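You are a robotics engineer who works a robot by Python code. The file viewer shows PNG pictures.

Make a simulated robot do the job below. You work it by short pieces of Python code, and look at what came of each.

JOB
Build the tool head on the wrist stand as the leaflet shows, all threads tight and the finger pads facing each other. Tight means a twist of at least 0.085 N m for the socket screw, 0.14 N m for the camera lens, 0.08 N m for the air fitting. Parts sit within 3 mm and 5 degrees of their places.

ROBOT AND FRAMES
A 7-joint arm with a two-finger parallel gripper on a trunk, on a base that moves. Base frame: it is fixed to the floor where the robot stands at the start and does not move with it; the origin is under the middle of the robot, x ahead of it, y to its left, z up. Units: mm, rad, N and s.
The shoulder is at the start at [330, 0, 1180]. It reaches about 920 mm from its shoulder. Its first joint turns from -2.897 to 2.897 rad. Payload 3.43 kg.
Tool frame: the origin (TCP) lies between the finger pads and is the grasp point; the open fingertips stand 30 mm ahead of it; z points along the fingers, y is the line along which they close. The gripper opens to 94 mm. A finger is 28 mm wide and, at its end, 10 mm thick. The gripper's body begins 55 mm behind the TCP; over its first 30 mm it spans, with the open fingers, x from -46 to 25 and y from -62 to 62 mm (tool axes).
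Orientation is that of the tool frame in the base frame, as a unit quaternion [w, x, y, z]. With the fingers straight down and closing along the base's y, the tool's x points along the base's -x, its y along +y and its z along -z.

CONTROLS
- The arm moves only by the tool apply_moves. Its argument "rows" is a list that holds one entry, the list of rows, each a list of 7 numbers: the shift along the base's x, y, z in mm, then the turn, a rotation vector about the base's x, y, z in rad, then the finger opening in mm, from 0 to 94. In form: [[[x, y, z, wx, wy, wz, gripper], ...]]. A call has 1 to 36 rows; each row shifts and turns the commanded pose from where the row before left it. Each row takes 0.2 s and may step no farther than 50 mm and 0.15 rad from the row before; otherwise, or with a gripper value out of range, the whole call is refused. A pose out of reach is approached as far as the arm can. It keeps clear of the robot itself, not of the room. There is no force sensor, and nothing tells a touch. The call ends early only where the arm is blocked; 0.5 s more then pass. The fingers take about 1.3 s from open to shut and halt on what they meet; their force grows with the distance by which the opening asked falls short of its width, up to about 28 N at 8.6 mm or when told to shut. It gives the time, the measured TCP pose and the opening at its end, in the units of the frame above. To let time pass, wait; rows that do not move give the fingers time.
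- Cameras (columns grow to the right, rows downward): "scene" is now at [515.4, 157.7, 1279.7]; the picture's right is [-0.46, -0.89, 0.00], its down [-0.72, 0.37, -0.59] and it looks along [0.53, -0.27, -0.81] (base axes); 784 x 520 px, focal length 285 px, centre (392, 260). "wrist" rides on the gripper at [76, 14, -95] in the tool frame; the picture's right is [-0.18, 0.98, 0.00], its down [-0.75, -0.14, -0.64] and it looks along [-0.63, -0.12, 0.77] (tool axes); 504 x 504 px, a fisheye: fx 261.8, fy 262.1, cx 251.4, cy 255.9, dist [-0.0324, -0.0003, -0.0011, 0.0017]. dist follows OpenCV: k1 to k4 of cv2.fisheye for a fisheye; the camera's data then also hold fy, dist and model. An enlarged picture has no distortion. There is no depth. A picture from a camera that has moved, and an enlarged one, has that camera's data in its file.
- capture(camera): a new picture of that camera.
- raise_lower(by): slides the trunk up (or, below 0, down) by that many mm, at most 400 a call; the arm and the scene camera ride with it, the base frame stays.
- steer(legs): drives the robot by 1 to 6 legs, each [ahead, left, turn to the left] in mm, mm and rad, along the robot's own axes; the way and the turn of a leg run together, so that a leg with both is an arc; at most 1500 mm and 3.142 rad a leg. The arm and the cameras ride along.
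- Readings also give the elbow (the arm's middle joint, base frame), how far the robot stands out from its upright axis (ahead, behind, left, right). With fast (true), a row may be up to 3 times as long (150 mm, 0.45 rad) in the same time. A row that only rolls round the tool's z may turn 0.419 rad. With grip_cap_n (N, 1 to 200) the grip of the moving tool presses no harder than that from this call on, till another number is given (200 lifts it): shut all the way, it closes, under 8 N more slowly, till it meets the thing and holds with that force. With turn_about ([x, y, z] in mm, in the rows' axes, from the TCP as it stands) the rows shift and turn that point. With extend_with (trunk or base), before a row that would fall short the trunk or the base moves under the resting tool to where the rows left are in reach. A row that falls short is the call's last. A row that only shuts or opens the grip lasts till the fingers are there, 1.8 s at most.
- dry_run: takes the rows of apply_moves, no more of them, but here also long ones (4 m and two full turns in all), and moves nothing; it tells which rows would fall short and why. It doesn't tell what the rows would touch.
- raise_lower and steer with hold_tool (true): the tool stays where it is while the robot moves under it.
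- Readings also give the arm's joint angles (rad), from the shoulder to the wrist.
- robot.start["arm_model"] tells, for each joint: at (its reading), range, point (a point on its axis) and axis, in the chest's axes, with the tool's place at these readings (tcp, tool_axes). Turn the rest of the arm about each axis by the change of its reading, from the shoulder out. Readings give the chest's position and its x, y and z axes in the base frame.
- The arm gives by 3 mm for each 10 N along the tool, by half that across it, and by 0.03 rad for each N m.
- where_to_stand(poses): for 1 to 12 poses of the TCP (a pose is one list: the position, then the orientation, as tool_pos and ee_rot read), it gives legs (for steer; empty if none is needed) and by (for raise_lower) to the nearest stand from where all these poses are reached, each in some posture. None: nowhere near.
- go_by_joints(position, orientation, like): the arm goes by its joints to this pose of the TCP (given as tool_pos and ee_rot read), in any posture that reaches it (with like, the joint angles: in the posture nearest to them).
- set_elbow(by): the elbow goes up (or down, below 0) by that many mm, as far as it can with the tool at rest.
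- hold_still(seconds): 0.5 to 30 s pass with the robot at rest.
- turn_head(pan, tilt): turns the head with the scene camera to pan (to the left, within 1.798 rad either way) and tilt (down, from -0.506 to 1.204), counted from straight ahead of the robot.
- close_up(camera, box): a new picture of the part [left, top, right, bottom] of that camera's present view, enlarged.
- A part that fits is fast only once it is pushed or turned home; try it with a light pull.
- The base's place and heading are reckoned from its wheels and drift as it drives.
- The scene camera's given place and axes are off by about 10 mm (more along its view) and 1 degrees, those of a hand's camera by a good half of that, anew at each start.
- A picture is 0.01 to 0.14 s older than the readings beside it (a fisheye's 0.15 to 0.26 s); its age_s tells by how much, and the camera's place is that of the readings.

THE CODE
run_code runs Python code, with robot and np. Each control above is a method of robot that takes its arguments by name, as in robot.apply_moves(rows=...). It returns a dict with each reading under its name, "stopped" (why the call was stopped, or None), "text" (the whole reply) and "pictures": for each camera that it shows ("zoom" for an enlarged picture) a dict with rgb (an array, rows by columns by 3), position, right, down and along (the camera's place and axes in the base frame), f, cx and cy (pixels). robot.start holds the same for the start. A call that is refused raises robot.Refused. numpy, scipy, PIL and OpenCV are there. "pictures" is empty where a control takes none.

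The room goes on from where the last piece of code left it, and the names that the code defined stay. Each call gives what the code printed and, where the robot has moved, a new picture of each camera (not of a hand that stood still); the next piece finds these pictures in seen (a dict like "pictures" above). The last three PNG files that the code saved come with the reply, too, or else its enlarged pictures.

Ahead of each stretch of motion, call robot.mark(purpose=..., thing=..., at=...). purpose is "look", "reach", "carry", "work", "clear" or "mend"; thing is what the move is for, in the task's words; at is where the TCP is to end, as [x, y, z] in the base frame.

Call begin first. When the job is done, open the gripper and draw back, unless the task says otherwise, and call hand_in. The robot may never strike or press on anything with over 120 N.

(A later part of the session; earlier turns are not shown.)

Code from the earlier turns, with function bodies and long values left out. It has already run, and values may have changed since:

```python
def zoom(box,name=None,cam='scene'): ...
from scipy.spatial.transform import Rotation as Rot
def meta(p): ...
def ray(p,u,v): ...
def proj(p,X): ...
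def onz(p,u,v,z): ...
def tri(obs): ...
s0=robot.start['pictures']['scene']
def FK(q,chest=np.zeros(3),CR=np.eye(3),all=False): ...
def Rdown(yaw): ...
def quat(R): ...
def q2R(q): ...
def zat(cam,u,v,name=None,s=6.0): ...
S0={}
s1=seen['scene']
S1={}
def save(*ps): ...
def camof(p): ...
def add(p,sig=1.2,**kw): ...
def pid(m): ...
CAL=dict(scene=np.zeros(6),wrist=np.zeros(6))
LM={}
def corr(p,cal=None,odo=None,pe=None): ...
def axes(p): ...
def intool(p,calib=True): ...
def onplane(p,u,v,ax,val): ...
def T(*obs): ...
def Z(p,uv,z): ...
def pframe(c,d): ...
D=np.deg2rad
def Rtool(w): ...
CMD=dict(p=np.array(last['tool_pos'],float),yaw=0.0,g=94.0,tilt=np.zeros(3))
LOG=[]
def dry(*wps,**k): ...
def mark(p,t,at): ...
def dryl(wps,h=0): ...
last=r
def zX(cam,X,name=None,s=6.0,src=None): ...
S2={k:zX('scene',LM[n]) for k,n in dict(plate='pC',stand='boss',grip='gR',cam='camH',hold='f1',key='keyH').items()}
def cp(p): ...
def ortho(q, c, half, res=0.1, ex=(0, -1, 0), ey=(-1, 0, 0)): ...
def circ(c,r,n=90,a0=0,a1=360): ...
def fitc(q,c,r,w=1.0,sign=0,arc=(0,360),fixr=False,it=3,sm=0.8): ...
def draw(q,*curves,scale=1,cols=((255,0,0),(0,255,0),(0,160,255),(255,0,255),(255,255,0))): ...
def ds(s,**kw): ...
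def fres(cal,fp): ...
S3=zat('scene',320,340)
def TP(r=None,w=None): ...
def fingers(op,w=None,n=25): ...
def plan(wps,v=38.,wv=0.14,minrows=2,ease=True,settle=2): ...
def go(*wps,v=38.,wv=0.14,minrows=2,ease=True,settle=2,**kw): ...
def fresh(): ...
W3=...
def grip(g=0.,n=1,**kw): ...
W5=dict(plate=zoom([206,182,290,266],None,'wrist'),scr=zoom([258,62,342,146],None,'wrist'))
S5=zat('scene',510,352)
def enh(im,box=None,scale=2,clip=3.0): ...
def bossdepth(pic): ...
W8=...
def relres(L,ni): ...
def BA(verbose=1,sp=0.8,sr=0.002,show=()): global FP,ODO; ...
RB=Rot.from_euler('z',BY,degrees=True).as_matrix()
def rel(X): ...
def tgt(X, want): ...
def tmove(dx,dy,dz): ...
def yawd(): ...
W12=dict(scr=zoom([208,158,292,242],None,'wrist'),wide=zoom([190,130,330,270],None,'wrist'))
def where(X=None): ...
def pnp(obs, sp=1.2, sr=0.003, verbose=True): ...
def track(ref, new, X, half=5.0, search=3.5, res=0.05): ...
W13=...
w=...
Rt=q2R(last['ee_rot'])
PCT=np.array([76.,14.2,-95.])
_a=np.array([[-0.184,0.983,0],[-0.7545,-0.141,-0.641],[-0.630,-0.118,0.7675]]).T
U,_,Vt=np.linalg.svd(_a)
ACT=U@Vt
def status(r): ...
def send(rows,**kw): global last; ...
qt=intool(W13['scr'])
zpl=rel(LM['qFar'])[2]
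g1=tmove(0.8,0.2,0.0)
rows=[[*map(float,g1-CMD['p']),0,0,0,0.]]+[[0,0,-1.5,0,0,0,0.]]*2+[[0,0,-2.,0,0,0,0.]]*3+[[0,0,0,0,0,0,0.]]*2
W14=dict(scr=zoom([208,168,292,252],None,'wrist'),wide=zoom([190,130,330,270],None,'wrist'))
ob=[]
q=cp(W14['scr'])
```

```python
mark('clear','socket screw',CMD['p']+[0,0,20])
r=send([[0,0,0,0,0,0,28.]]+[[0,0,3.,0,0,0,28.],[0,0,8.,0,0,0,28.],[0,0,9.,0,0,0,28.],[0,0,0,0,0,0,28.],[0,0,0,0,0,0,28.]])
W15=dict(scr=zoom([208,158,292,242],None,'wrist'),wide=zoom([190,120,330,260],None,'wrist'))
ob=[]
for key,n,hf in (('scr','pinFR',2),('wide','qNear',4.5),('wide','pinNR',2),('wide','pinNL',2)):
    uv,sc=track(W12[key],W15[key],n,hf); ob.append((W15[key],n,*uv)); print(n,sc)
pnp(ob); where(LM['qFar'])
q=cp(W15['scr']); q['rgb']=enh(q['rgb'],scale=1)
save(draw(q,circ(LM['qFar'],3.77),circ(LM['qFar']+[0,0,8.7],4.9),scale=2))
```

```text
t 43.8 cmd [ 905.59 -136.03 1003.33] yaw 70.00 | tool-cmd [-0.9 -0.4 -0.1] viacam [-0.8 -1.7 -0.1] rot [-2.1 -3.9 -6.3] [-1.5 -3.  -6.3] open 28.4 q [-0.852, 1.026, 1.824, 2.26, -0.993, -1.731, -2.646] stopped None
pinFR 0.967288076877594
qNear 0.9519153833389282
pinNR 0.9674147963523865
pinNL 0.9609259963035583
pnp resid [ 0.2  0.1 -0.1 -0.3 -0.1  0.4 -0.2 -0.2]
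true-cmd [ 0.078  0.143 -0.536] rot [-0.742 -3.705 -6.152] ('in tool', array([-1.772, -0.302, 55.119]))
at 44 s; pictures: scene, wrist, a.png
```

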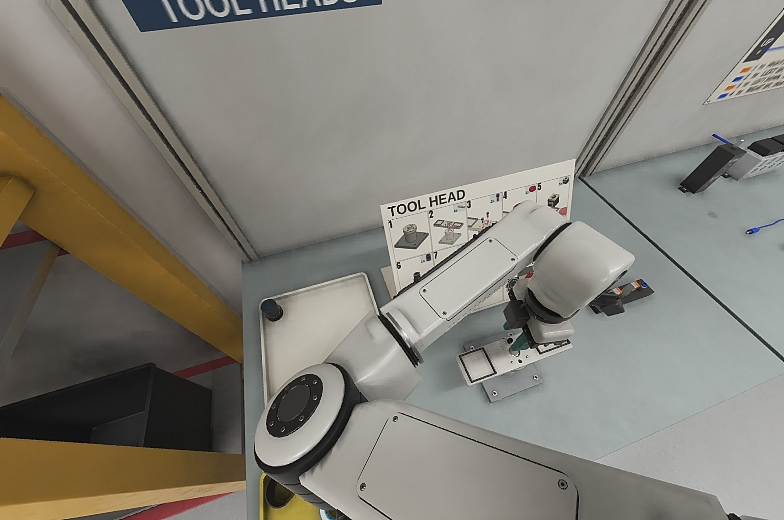

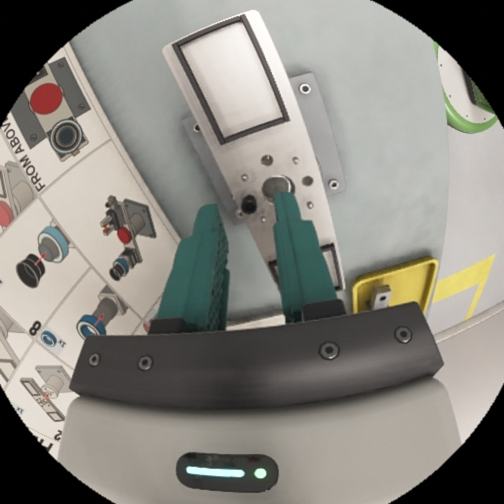

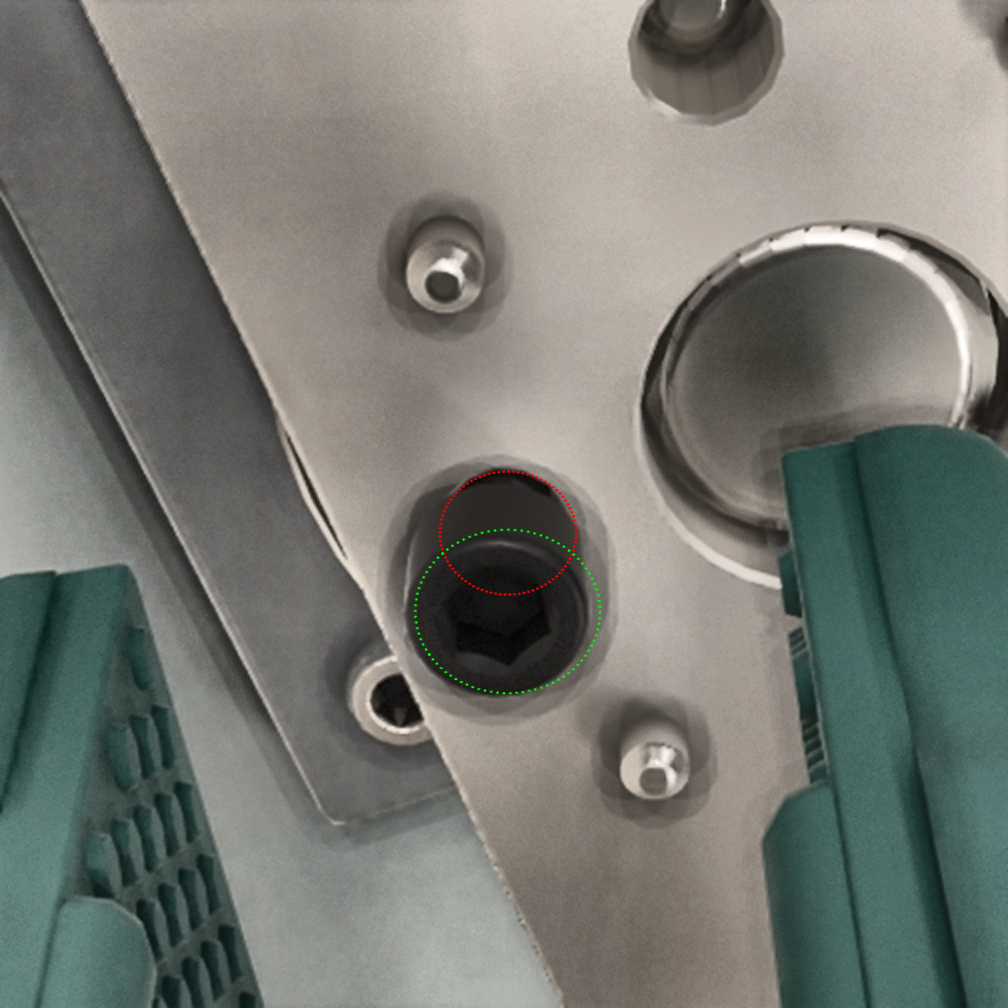

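```python
for p_,n,u,v in ob: add(p_,sig=0.8,**{n:(u,v)})
add(W15['scr'],**ds(2,pinFL=(655,777)))
# leaflet plane from the scene views
def Tc(*obs): 
    X,e=tri([(cp(p),u,v) for p,(u,v) in obs]); return X,np.round(e,2)
A=Tc((S0['key'],(157,362)),(S1['key'],(86,426)),(S2['key'],(279,330)),(W8['key'],(349,112.5))); print('blue dot',A)
B=Tc((S0['key'],(53,311)),(S2['key'],(180,303)),(W8['key'],(481,14.5))); print('screw pic',B)
Cc=Tc((S0['key'],(94,97)),(S1['key'],(63,111)),(S2['key'],(237,118))); print('fit pic',Cc)
TL=Tc((s0,(307,18)),(s1,(372,90))); BL=Tc((s0,(345,180)),(s1,(408,291))); print(TL,BL)
Pts=np.array([A[0],B[0],Cc[0],TL[0],BL[0]]); c0=Pts.mean(0); nrm=np.linalg.svd(Pts-c0)[2][2]; nrm*=np.sign(nrm[2]); print(nrm,(Pts-c0)@nrm); LEAF=(c0,nrm)
def onleaf(p,uv):
    o,d=ray(cp(p),*uv); return o+d*((c0-o)@nrm)/(d@nrm)
print('right edge',onleaf(S2['key'],(318,408)),onleaf(S2['key'],(355,5)),onleaf(S1['key'],(213,5)))
# camera housing outline, drawn as a box on two scene pictures
def box(pic_w,lo,hi):
    q=cp(pic_w); A=axes(q); pts=[]
    for ax in range(3):
        o=[i for i in range(3) if i!=ax]
        for a in (lo[o[0]],hi[o[0]]):
            for b in (lo[o[1]],hi[o[1]]):
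                X=np.zeros((20,3)); X[:,ax]=np.linspace(lo[ax],hi[ax],20); X[:,o[0]]=a; X[:,o[1]]=b; pts.append(X)
    return q['position']+np.vstack(pts)@A.T
save(draw(cp(S5),box(W5['scr'],[-15,-15,-28],[15,15,0])),draw(cp(S3),box(W3['plate'],[-15,-15,-28],[15,15,0])))
```

```text
blue dot (array([ 996.614, -377.388,  904.837]), array([0.43, 0.14, 0.51, 0.21]))
screw pic (array([1007.913, -340.383,  915.352]), array([17.13, 12.93, 29.18]))
fit pic (array([1049.939, -360.165,  990.615]), array([0.28, 0.59, 0.46]))
(array([1194.18 ,   -9.861, 1124.106]), array([0.29, 0.29])) (array([1043.438,   15.285,  861.061]), array([1.12, 1.12]))
[-0.85   0.159  0.503] [-0.669  0.892 -0.146  0.002 -0.079]
right edge [ 970.441 -395.764  867.712] [1057.918 -409.885 1020.118] [1051.014 -408.878 1008.123]
at 44 s; pictures: a.png, b.png
```

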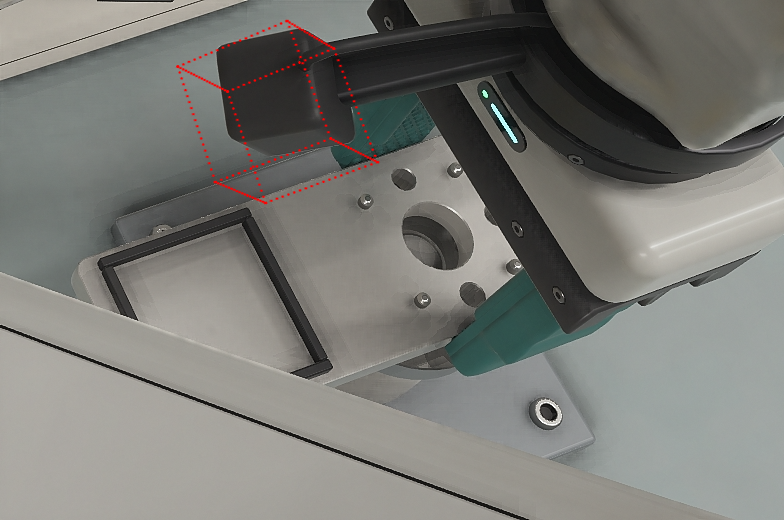

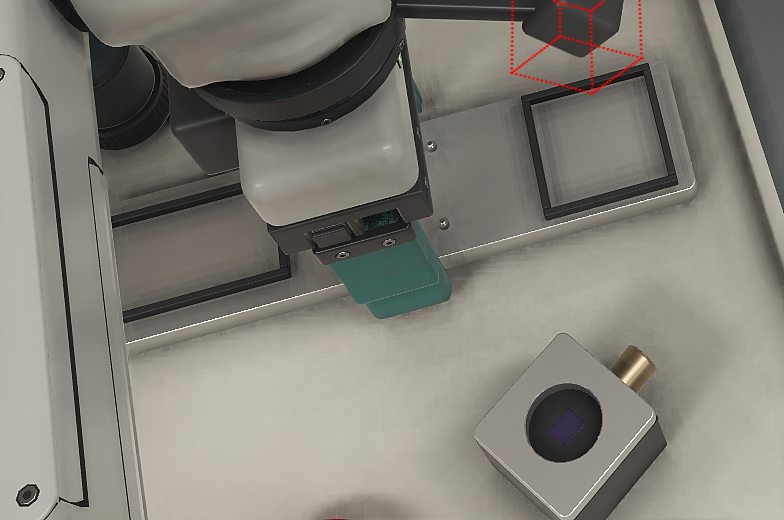

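```python
Pts=np.array([A[0],Cc[0],TL[0],BL[0]]); c0=Pts.mean(0); nrm=np.linalg.svd(Pts-c0)[2][2]; nrm*=np.sign(nrm[2]); LEAF=(c0,nrm)
def camclear(p,yaw):
    R=Rdown(D(yaw)); c=CAL['wrist']; K=np.array([[a,b,d] for a in (-13,13) for b in (-13,13) for d in (-30,-2)])
    X=np.array(p)+(PCT+ACT@c[:3]+K@ACT.T)@R.T; return ((X-c0)@nrm).min(),X[:,2].min()
s1p=LM['s1']
for y in (-99.3,-96): print(y,camclear([s1p[0],s1p[1],911],y))
wps=[(912,-200,1030,45,28),(925,-350,1042,-25,28),(965,-470,1036,-88,28),(s1p[0]-2,s1p[1]-3,1012,-99,28)]
print(dryl([w[:4] for w in wps]+[(s1p[0],s1p[1],911,-99)]))
mark('reach','socket screw',[s1p[0],s1p[1],911])
r=go(*wps)
```

```text
-99.3 (np.float64(7.140827791882105), np.float64(994.9569458639166))
-96 (np.float64(11.36021875232912), np.float64(994.9569458639166))
(5, 'every row is in reach')
t 49.1 cmd [ 991.28 -491.41 1012.  ] yaw -99.00 | tool-cmd [ 0.8 -1.4  0.6] viacam [0.7 0.1 2.1] rot [ 4.6  3.9 -1.5] [ 5.3  3.6 -1.6] open 28.4 q [0.326, 1.307, 1.618, 1.11, -1.354, -1.421, 0.269] stopped None
at 49 s; pictures: scene, wrist
```

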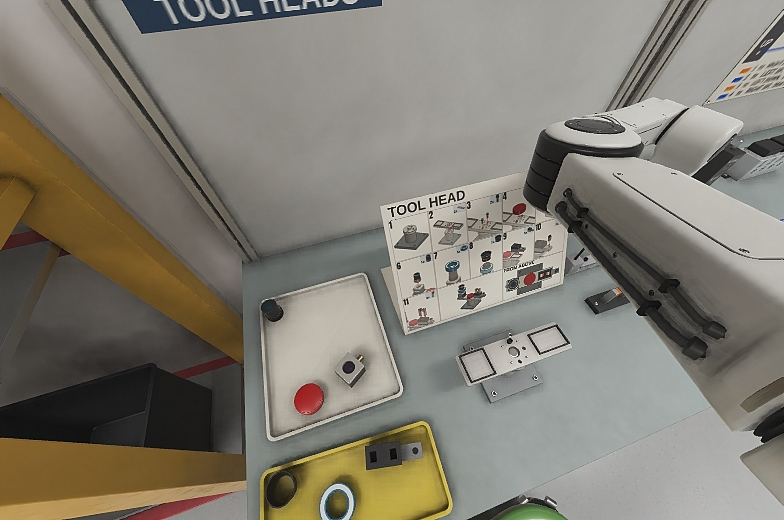

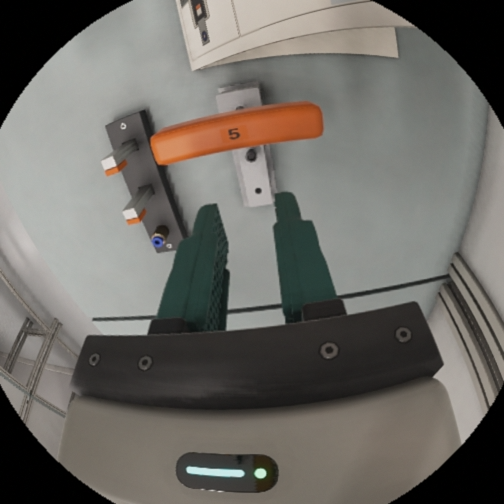

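```python
W16=dict(scr=zoom([210,125,294,209],None,'wrist'),key=zoom([145,45,330,230],None,'wrist'),hA=zoom([85,105,169,189],None,'wrist'),hB=zoom([110,180,194,264],None,'wrist'))
S16=zat('scene',515,350)
save(draw(cp(W16['scr']),circ(LM['s1'],5),circ(LM['s2']-[0,0,13.3],3.4),circ(LM['key5'],3),scale=2),draw(cp(W16['key']),circ(LM['key5'],3),scale=2),np.hstack([draw(cp(W16['hA']),circ(LM['f1'],3),circ(LM['hsL'],2),scale=1.3),draw(cp(W16['hB']),circ(LM['f2'],3),circ(LM['fit'],3),circ(LM['hsR'],2),scale=1.3)]))
```

```text
at 49 s; pictures: a.png, b.png, c.png
```

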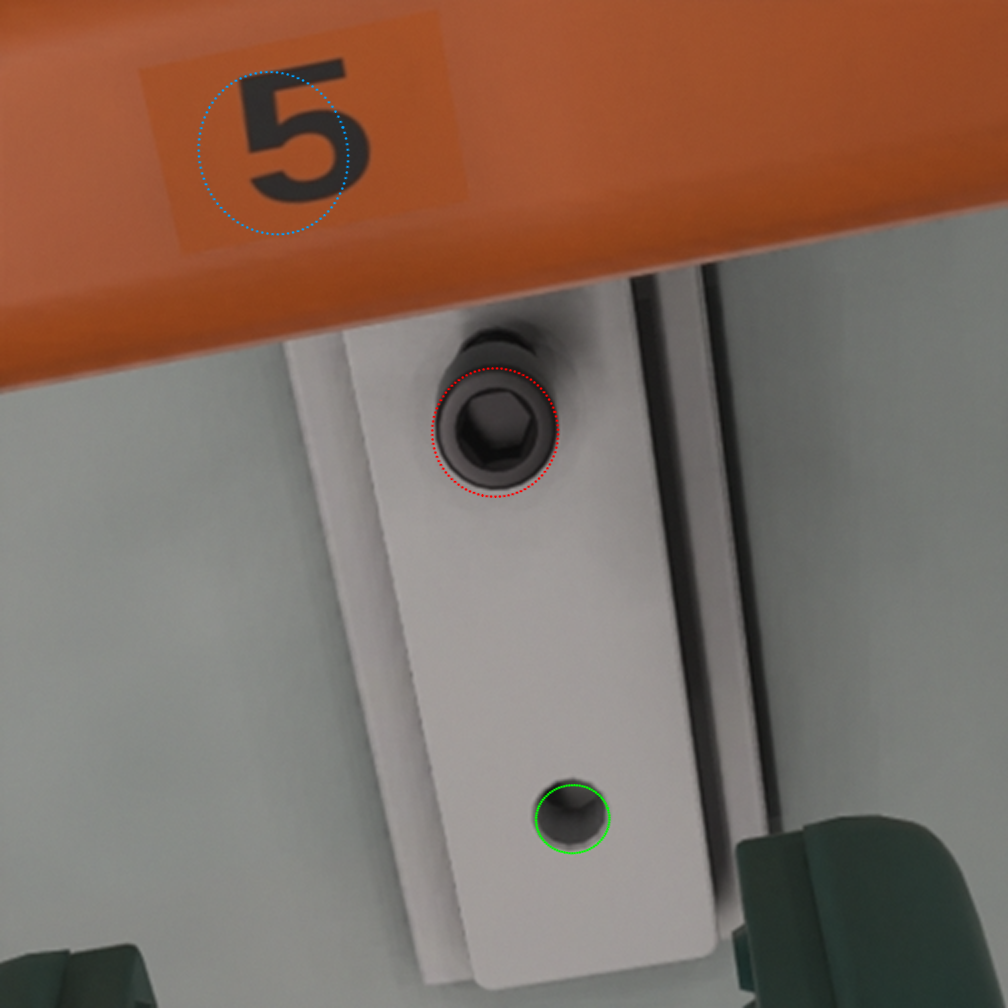

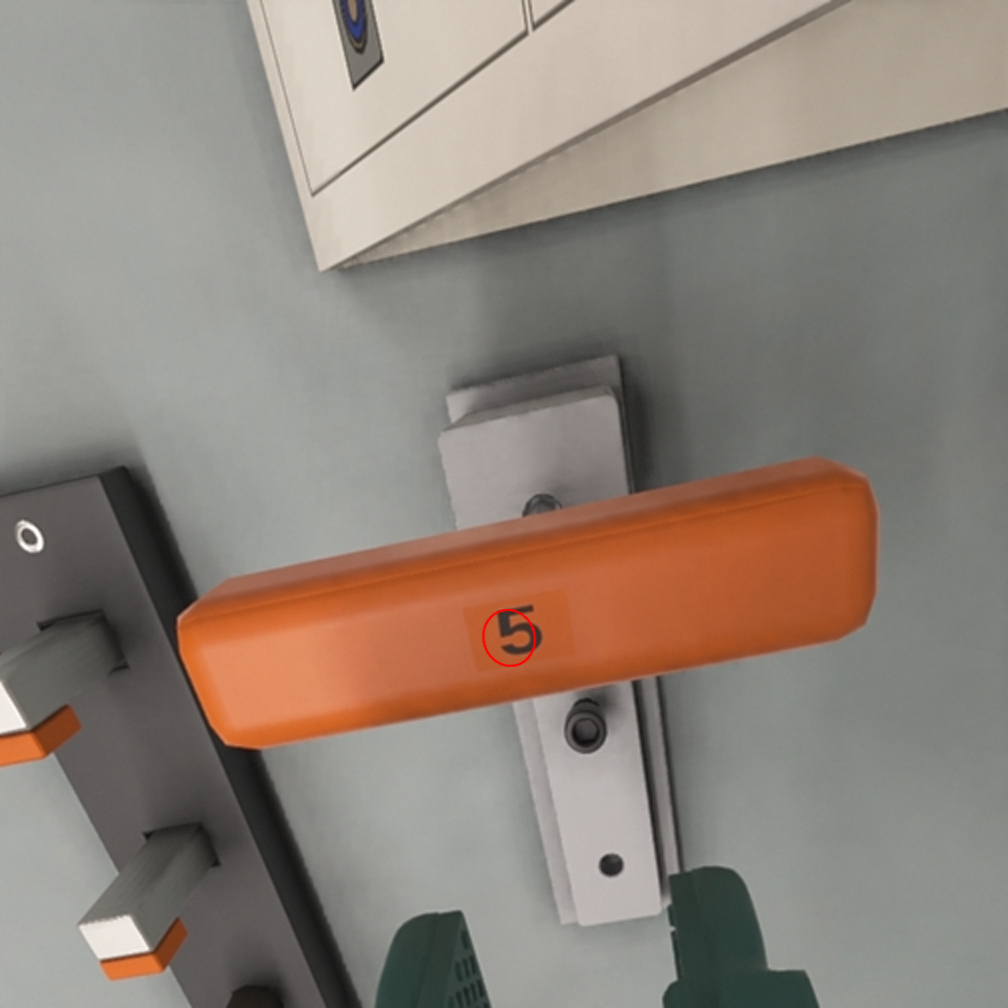

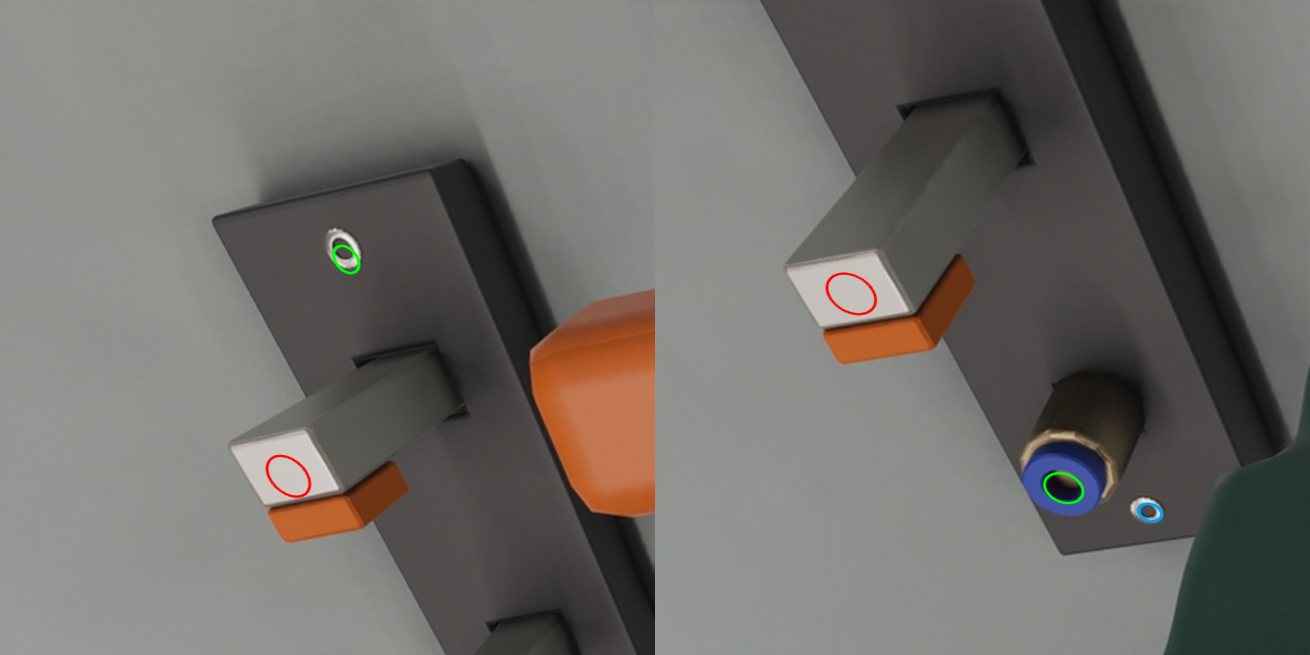

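```python
add(W16['scr'],**ds(2,s1=(497,428),key5=(305,131),s2hole=(571,815)))
add(W16['hA'],**ds(1.3,hsL=(344,249),f1=(286,468))); add(W16['hB'],**ds(1.3,f2=(196,289),fit=(407,484),hsR=(492,510)))
BA(1,show=('s1','s2','key5','keyH','f1','f2','fit','hsL','hsR')); where(LM['s1'])
qk=cp(W16['key']); k5=LM['key5']
for uv in ((250,747),(840,638),(540,697),(230,578),(815,458),(181,640),(877,520)): print(uv,np.round(RB.T@(onz(qk,uv[0]/2,uv[1]/2,k5[2]-1.5)-k5),1))
print('s1 from key',RB.T@(LM['s1']-k5))
LM['s2hole']=onz(cp(W16['scr']),571/2-.25,815/2-.25,LM['s2'][2]-13.3); print(LM['s2hole'])
s1p=LM['s1']
r=go((s1p[0],s1p[1]-1.0,960,-98,28),(s1p[0],s1p[1]-0.5,924,-98,28),v=18,settle=3)
```

```text
cost 124.5 dof 320 fp [13.549  0.685 28.807] wrist [-0.369 -1.548  4.827] [-4.603  7.329  0.444]
f1         [ 889.957 -436.135  921.354] [0.436 0.478 0.993]
f2         [ 882.137 -485.621  921.334] [0.45  0.506 0.995]
fit        [ 874.146 -534.853  897.987] [0.477 0.565 1.037]
hsL        [ 893.696 -414.473  876.506] [0.436 0.491 1.018]
hsR        [ 870.633 -556.661  876.498] [0.506 0.606 1.024]
key5       [1000.538 -443.846  987.265] [0.442 0.455 0.979]
keyH       [1000.369 -444.13   905.99 ] [0.459 0.472 1.005]
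s1         [ 993.471 -488.459  887.241] [0.469 0.487 1.024]
s2         [ 987.11  -528.03   887.243] [0.492 0.535 1.027]
true-cmd [ 0.25  -0.158  2.057] rot [4.942 2.567 1.54 ] ('in tool', array([  2.806,   1.857, 126.825]))
(250, 747) [-36.8  -7.7  -1.5]
(840, 638) [37.1 -7.8 -1.5]
(540, 697) [ 0.8 -8.2 -1.5]
(230, 578) [-31.4  10.6  -1.5]
(815, 458) [34.5 10.5 -1.5]
(181, 640) [-39.8   5.5  -1.5]
(877, 520) [41.1  3.6 -1.5]
s1 from key [   0.236  -45.169 -100.024]
[ 986.769 -528.01   873.943]
t 51.2 cmd [ 993.47 -488.96  924.  ] yaw -98.00 | tool-cmd [ 0.  -0.  -0.9] viacam [ 0.3  1.4 -0.2] rot [ 1.7  4.1 -3.3] [ 0.5  5.7 -3.5] open 28.4 q [0.37, 1.182, 1.655, 0.951, -1.295, -1.286, 0.337] stopped None
at 51 s; pictures: scene, wrist
```

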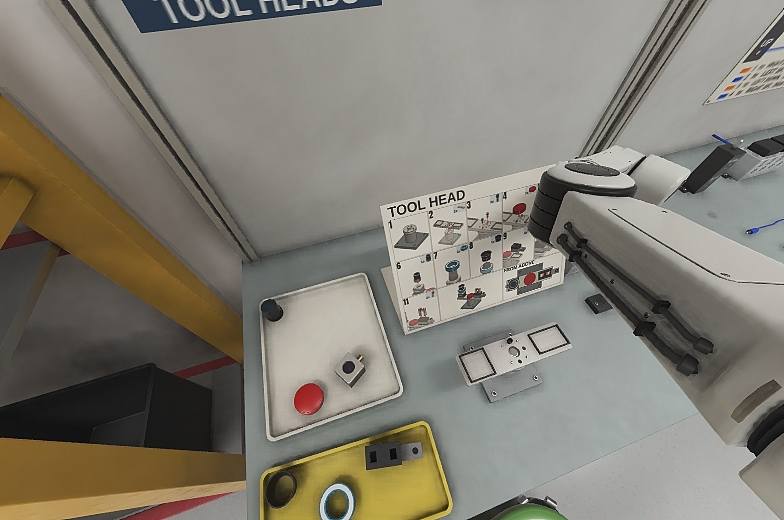

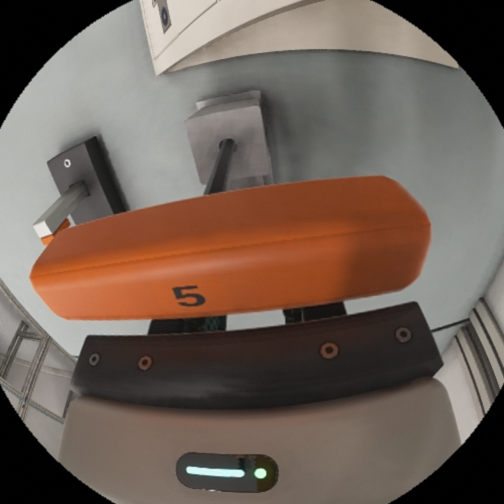

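```python
W17=dict(kb=zoom([185,100,269,184],None,'wrist'),lab=zoom([146,254,230,338],None,'wrist'),hA=zoom([20,150,104,234],None,'wrist'))
save(draw(cp(W17['kb']),circ(LM['keyH'],3.8),scale=1.5),draw(cp(W17['lab']),circ(LM['key5'],1),scale=1.5),draw(cp(W17['hA']),circ(LM['f1'],3),circ(LM['hsL'],2),scale=1.5))
```

```text
at 51 s; pictures: a.png, b.png, c.png
```

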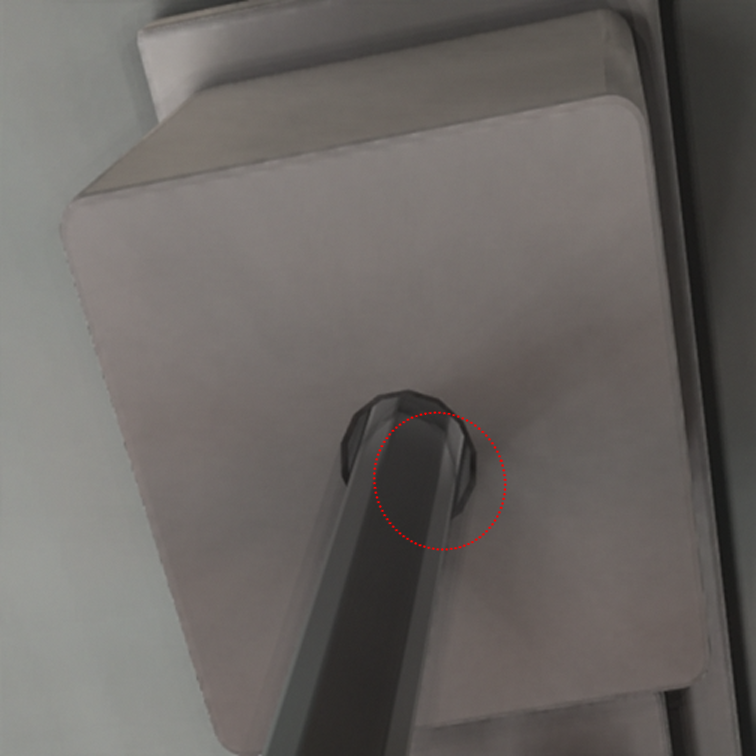

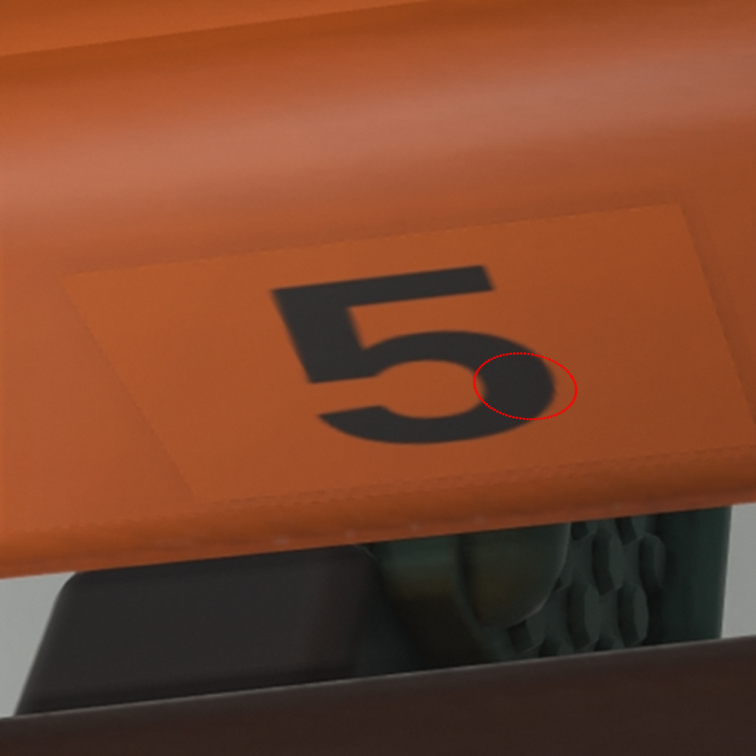

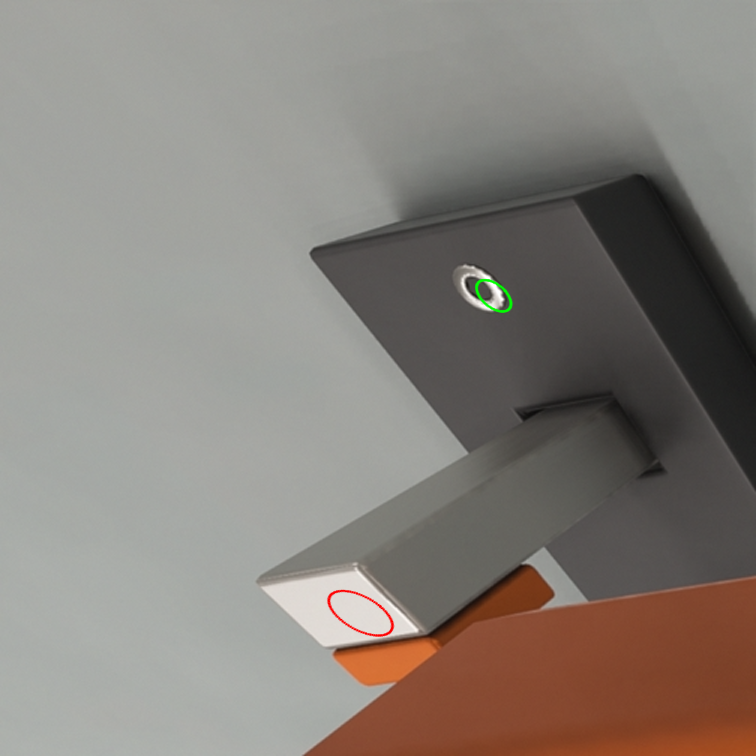

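```python
add(W17['kb'],**ds(1.5,keyH=(408,460))); add(W17['lab'],sig=5,**ds(1.5,key5=(416,358))); add(W17['hA'],**ds(1.5,hsL=(480,287),f1=(343,607)))
BA(1,show=('s1','key5','keyH')); where(LM['s1'])
g=tgt(LM['s1'],[0,0,23.8]); print(g,g-CMD['p'],camclear(g,-98))
```

```text
cost 140.5 dof 328 fp [13.548  0.685 28.804] wrist [-0.367 -1.546  4.831] [-4.611  7.32   0.422]
key5       [1000.47  -443.819  987.327] [0.414 0.438 0.948]
keyH       [1000.449 -444.032  905.908] [0.418 0.438 0.979]
s1         [ 993.473 -488.458  887.242] [0.441 0.463 0.995]
true-cmd [1.585 0.068 0.128] rot [-1.148  7.398 -3.804] ('in tool', array([ 0.283, -1.365, 36.896]))
[ 992.064 -488.499  910.914] [ -1.408   0.46  -13.086] (np.float64(9.740821834235465), np.float64(994.4162046513774))
at 51 s; pictures: none, as the robot has not moved
```

```python
r=go((*g,-98,28),v=5,settle=2)
r=grip(0,3)
W18=dict(kb=zoom([180,105,264,189],None,'wrist'),hA=zoom([10,155,94,239],None,'wrist'))
save(draw(cp(W18['kb']),circ(LM['keyH'],3.8),scale=1.5),draw(cp(W18['hA']),circ(LM['f1'],3),circ(LM['hsL'],2),scale=1.5))
```

```text
t 52.7 cmd [ 992.06 -488.5   910.91] yaw -98.00 | tool-cmd [-0.6 -0.   0.8] viacam [0.  0.3 0.3] rot [ 1.7  4.1 -4.8] [-0.7  5.4 -5.9] open 28.4 q [0.38, 1.161, 1.655, 0.929, -1.285, -1.269, 0.346] stopped None
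t 54.1 cmd [ 992.06 -488.5   910.91] yaw -98.00 | tool-cmd [-0.5 -0.   0.4] viacam [ 0.1  0.3 -0.1] rot [ 1.7  4.1 -4.8] [-0.6  5.6 -5.9] open 8.7 q [0.38, 1.161, 1.655, 0.927, -1.285, -1.269, 0.346] stopped None
at 54 s; pictures: scene, wrist, a.png, b.png
```

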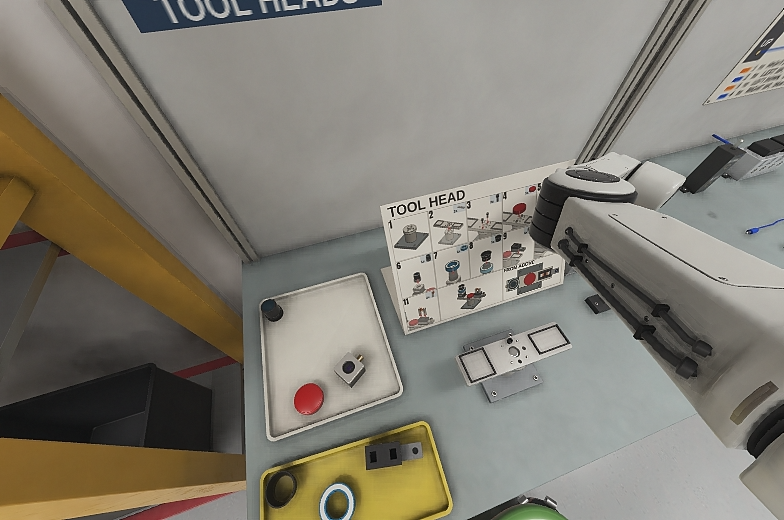

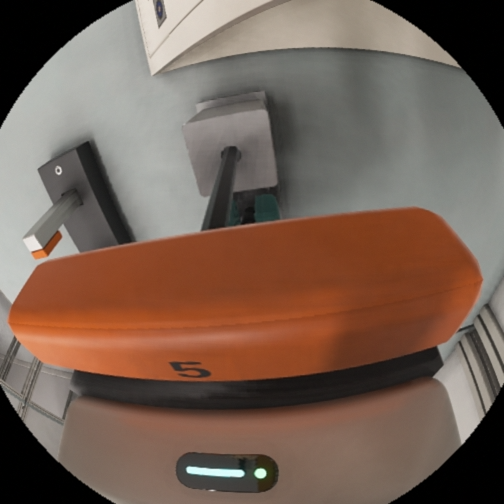

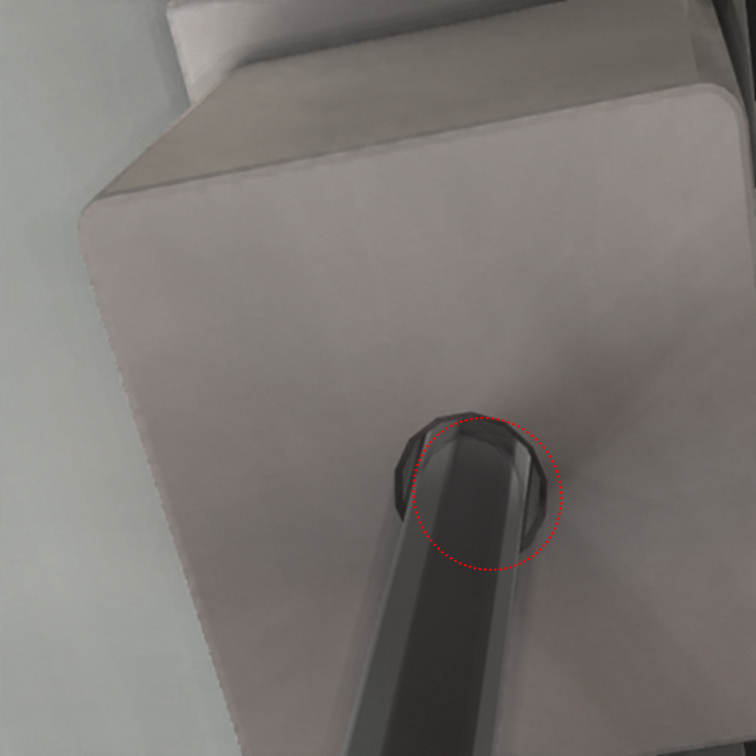

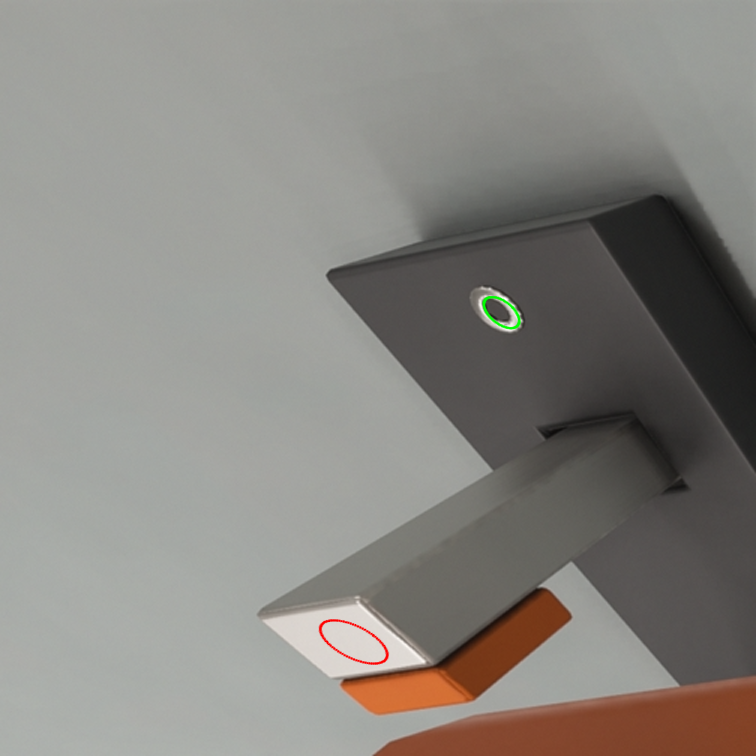

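```python
pnp([(W18['kb'],'keyH',471/1.5,490/1.5),(W18['hA'],'hsL',497/1.5,310/1.5),(W18['hA'],'f1',346/1.5,640/1.5)]); where(LM['s1']); SCR2=rel(LM['s1'])
h=LM['qNear']; p0=CMD['p']
wps=[(p0[0],p0[1],950,-98,0),(965,-487,1005,-98,0),(915,-400,1040,-98,0),(878,-200,1030,-99.3,0),(h[0],h[1]-1,1008,-99.3,0),(h[0],h[1]-0.5,998,-99.3,0)]
print(dryl([w[:4] for w in wps]+[(h[0],h[1],980,-99.3)]))
mark('carry','socket screw',[h[0],h[1],983])
r=go(*wps,settle=4)
W19=dict(scr=zoom([208,158,292,242],None,'wrist'),wide=zoom([210,120,350,260],None,'wrist'))
qt=intool(W19['scr']); qt['rgb']=enh(W19['scr']['rgb'],scale=1)
save(draw(qt,circ([SCR2[0],0,SCR2[2]+.3],4.9),circ([SCR2[0],0,SCR2[2]+20.2],3),scale=2),draw(cp(W19['wide']),circ(LM['qNear'],3.75),circ(LM['qC'],10.7),circ(LM['qDow'],3.75),scale=2))
```

```text
pnp resid [ 0.2  0.1 -0.9  0.3  0.4 -0.4]
true-cmd [ 0.793 -0.152 -0.055] rot [ 0.376  6.163 -6.366] ('in tool', array([ 0.293,  0.727, 23.612]))
(7, 'every row is in reach')
t 58.2 cmd [ 869.45 -128.98  998.  ] yaw -99.30 | tool-cmd [-0.3  0.9 -1.7] viacam [ 1.2  0.3 -0.2] rot [1.5 1.3 3.8] [0.3 2.1 1.8] open 8.7 q [-0.651, 1.391, 2.065, 2.33, -1.093, -1.354, -0.047] stopped None
at 58 s; pictures: scene, wrist, a.png, b.png
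```

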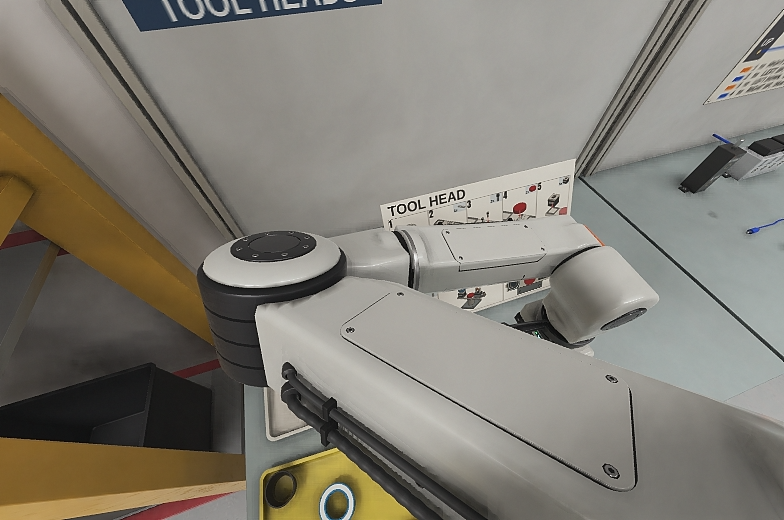

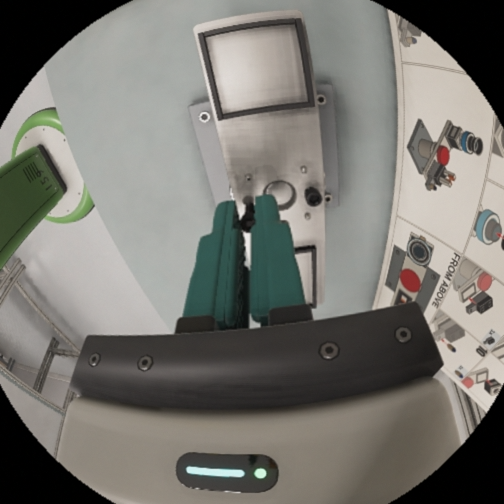

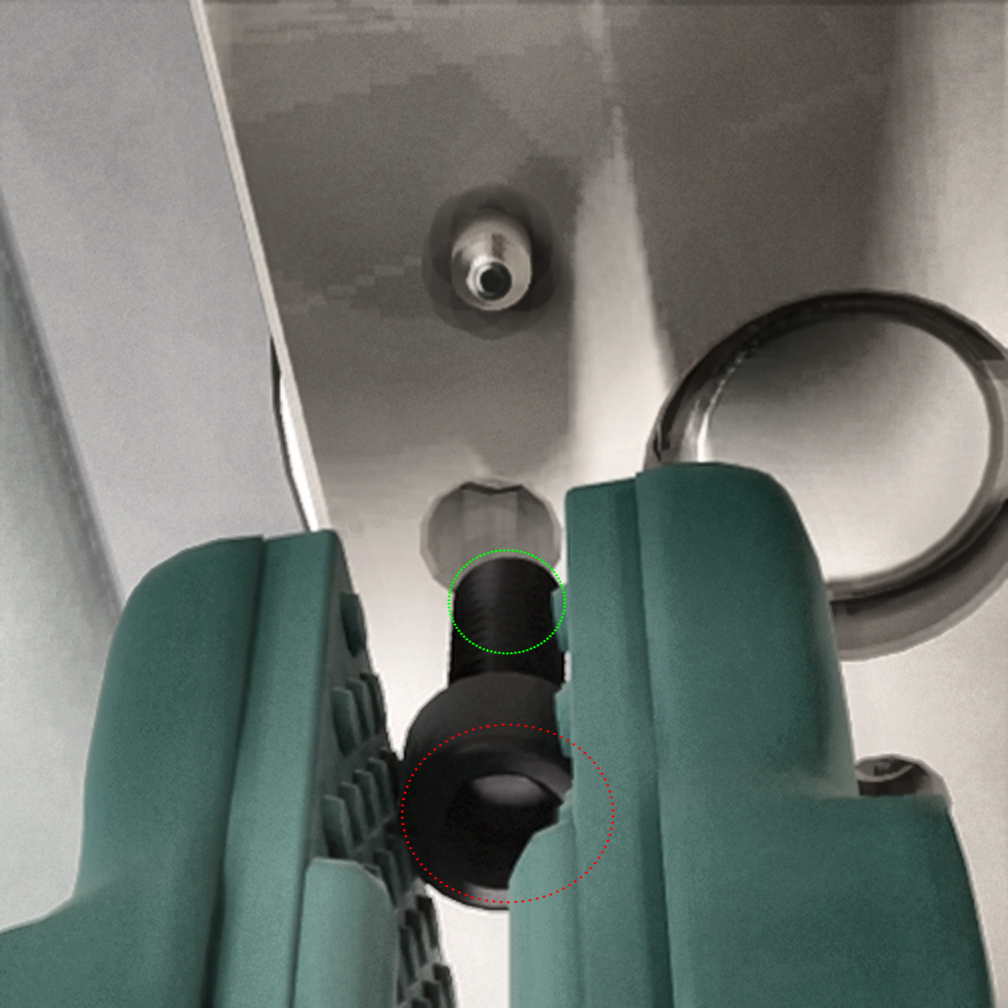

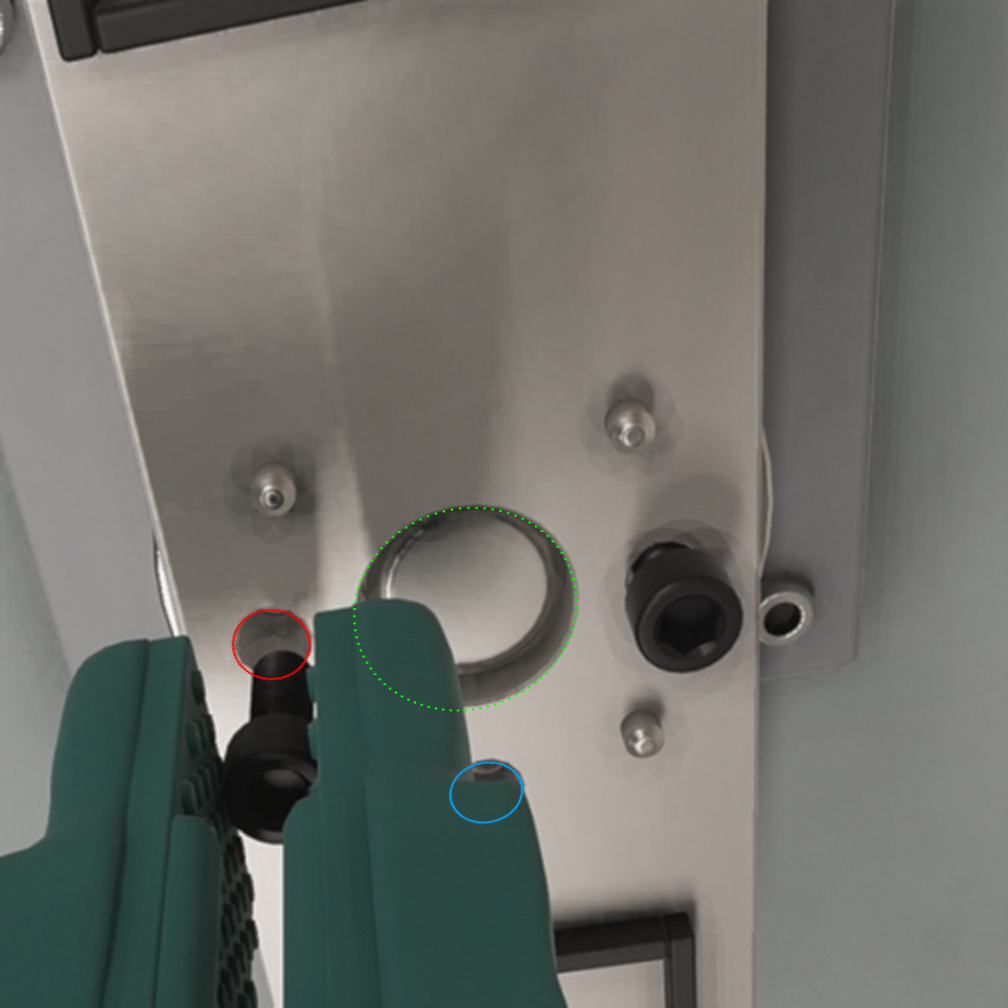

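```python
add(W19['scr'],**ds(2,qNear=(490,541),pinNL=(491,280))); add(W19['wide'],sig=0.9,**ds(2,pinNL=(273,498),pinFL=(634,435),pinFR=(645,742),bBR=(786,619)))
BA(1,show=('qNear','qFar','pinFL','pinFR','pinNL','pinNR')); where(LM['qNear'])
qt=intool(W19['scr']); zpl=rel(LM['qNear'])[2]; hh=onplane(qt,490/2-.25,541/2-.25,2,zpl)
tipz=SCR2[2]+20.7; te=onplane(qt,507/2,558/2,2,tipz-0.6); print(hh,te)
sx=te[0]-2.95
g=tmove(hh[0]-sx,hh[1]-0.0,zpl-tipz-1.0); print(g-CMD['p'])
r=go((*g,-99.3,0),v=3,settle=3)
W20=dict(scr=zoom([208,158,292,242],None,'wrist'),wide=zoom([210,120,350,260],None,'wrist'))
ob=[]
for key,n,hf in (('scr','pinNL',2),('wide','pinFL',2),('wide','pinFR',2),('wide','pinNL',2)):
    uv,sc=track(W19[key],W20[key],n,hf); ob.append((W20[key],n,*uv)); print(n,sc)
pnp(ob); where(LM['qNear'])
qt=intool(W20['scr']); qt['rgb']=enh(W20['scr']['rgb'],scale=1)
save(draw(qt,circ([sx,0,rel(LM['qNear'])[2]],3.77),scale=2))
```

```text
cost 134.9 dof 340 fp [13.547  0.664 28.946] wrist [-0.268 -1.711  5.002] [-5.006  6.759  0.4  ]
pinFL      [ 906.678 -118.344  950.474] [0.303 0.327 0.9  ]
pinFR      [ 901.535 -149.597  950.472] [0.279 0.312 0.899]
pinNL      [ 874.937 -113.312  950.429] [0.289 0.32  0.897]
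pinNR      [ 869.91  -144.521  950.458] [0.291 0.322 0.903]
qFar       [ 906.913 -134.342  947.038] [0.282 0.313 0.889]
qNear      [ 869.435 -128.422  946.963] [0.289 0.308 0.887]
true-cmd [ 0.969  0.231 -0.024] rot [0.406 2.753 2.427] ('in tool', array([ 0.168, -0.878, 51.016]))
[ 0.172 -0.893 51.016] [ 2.868  0.55  43.712]
[-0.84   0.395 -5.704]
t 59.3 cmd [ 868.61 -128.58  992.3 ] yaw -99.30 | tool-cmd [-0.7 -0.7 -1.6] viacam [ 1.3  0.2 -0.2] rot [1.5 1.3 3.8] [-0.5  1.5  1.1] open 8.7 q [-0.653, 1.382, 2.079, 2.325, -1.077, -1.349, -0.045] stopped None
pinNL 0.8798339366912842
pinFL 0.9445732235908508
pinFR 0.9626295566558838
pinNL 0.8533585071563721
pnp resid [-0.1  0.1 -0.1 -0.2  0.3  0.  -0.1  0. ]
true-cmd [0.496 0.564 0.177] rot [-0.44   2.245  1.476] ('in tool', array([-0.307,  0.49 , 45.509]))
at 59 s; pictures: scene, wrist, a.png
```

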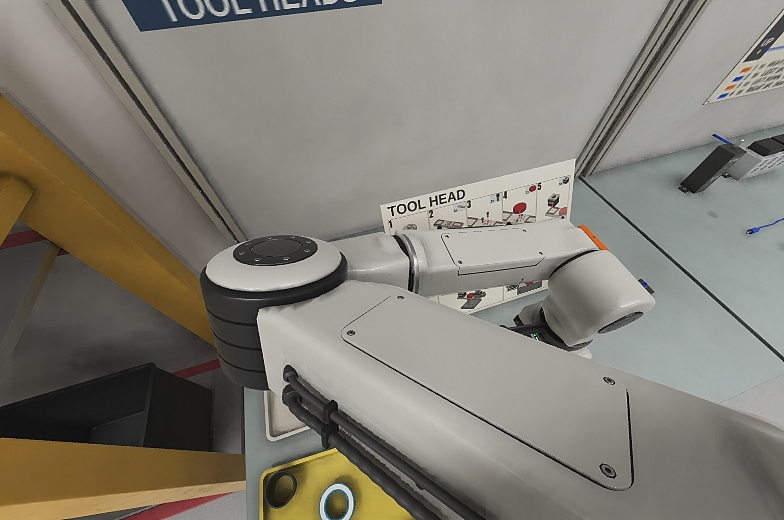

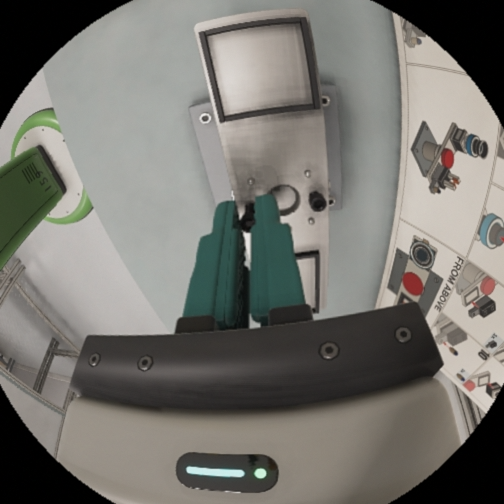

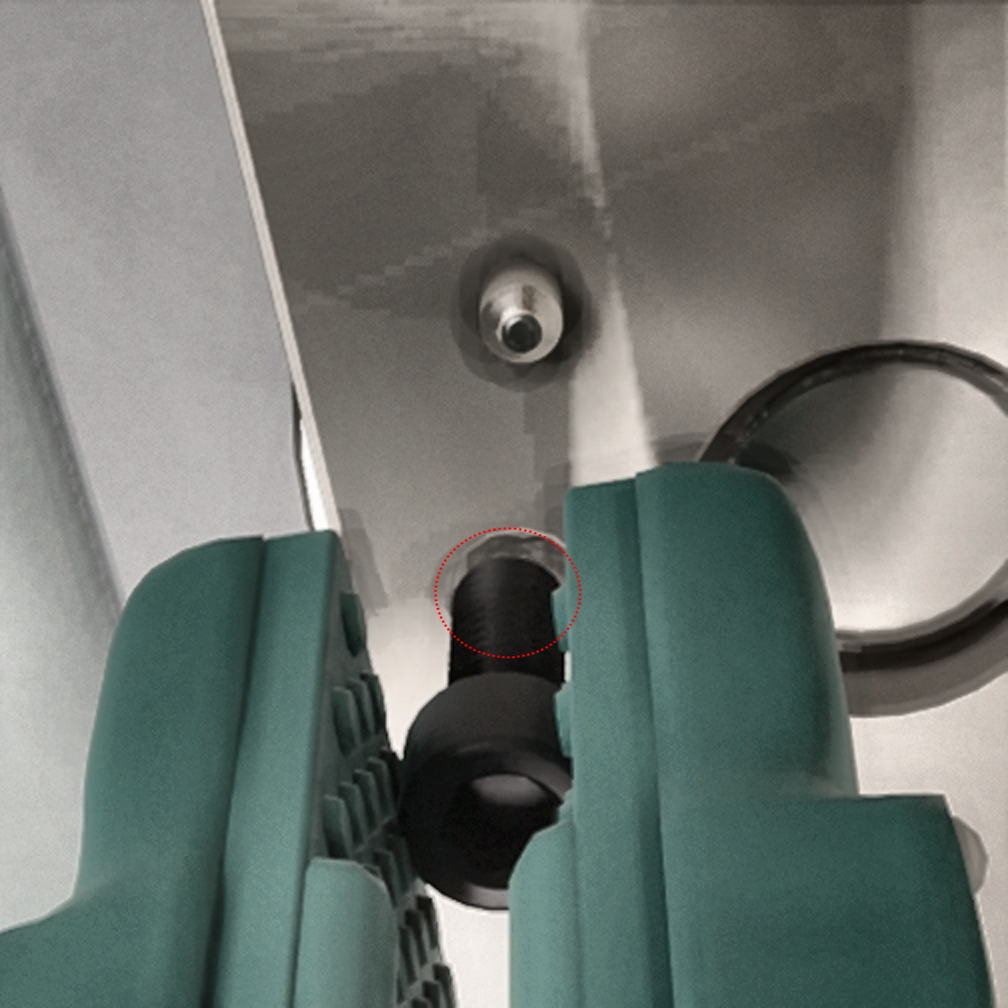

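```python
d=tmove(-0.15,0.35,0)-CMD['p']
r=send([[float(d[0]),float(d[1]),-1.,0,0,0,0.]]+[[0,0,-1.5,0,0,0,0.]]*2+[[0,0,-2.,0,0,0,0.]]*3+[[0,0,0,0,0,0,0.]]*2)
W21=dict(scr=zoom([208,168,292,252],None,'wrist'),wide=zoom([210,130,350,270],None,'wrist'))
ob=[]
for key,n,hf in (('scr','pinNL',2),('wide','pinFL',2),('wide','pinFR',2),('wide','pinNL',2)):
    uv,sc=track(W19[key],W21[key],n,hf); ob.append((W21[key],n,*uv))
pnp(ob); where(LM['qNear'])
q=cp(W21['scr']); q['rgb']=enh(q['rgb'],scale=1)
save(draw(q,circ(LM['qNear'],3.77),scale=1.5))
```

```text
t 61.0 cmd [ 868.93 -128.79  982.3 ] yaw -99.30 | tool-cmd [ 0.8  1.1 -0.2] viacam [ 1.1  0.4 -0.2] rot [1.8 4.1 3.8] [-1.3  3.7  1.1] open 8.7 q [-0.654, 1.37, 2.098, 2.306, -1.058, -1.337, -0.035] stopped None
pnp resid [-0.1  0.1  0.1 -0.2  0.2 -0.2 -0.1  0.1]
true-cmd [1.42  0.935 0.034] rot [-0.889  3.754  2.011] ('in tool', array([-0.654, -0.684, 35.371]))
at 61 s; pictures: scene, wrist, a.png
```

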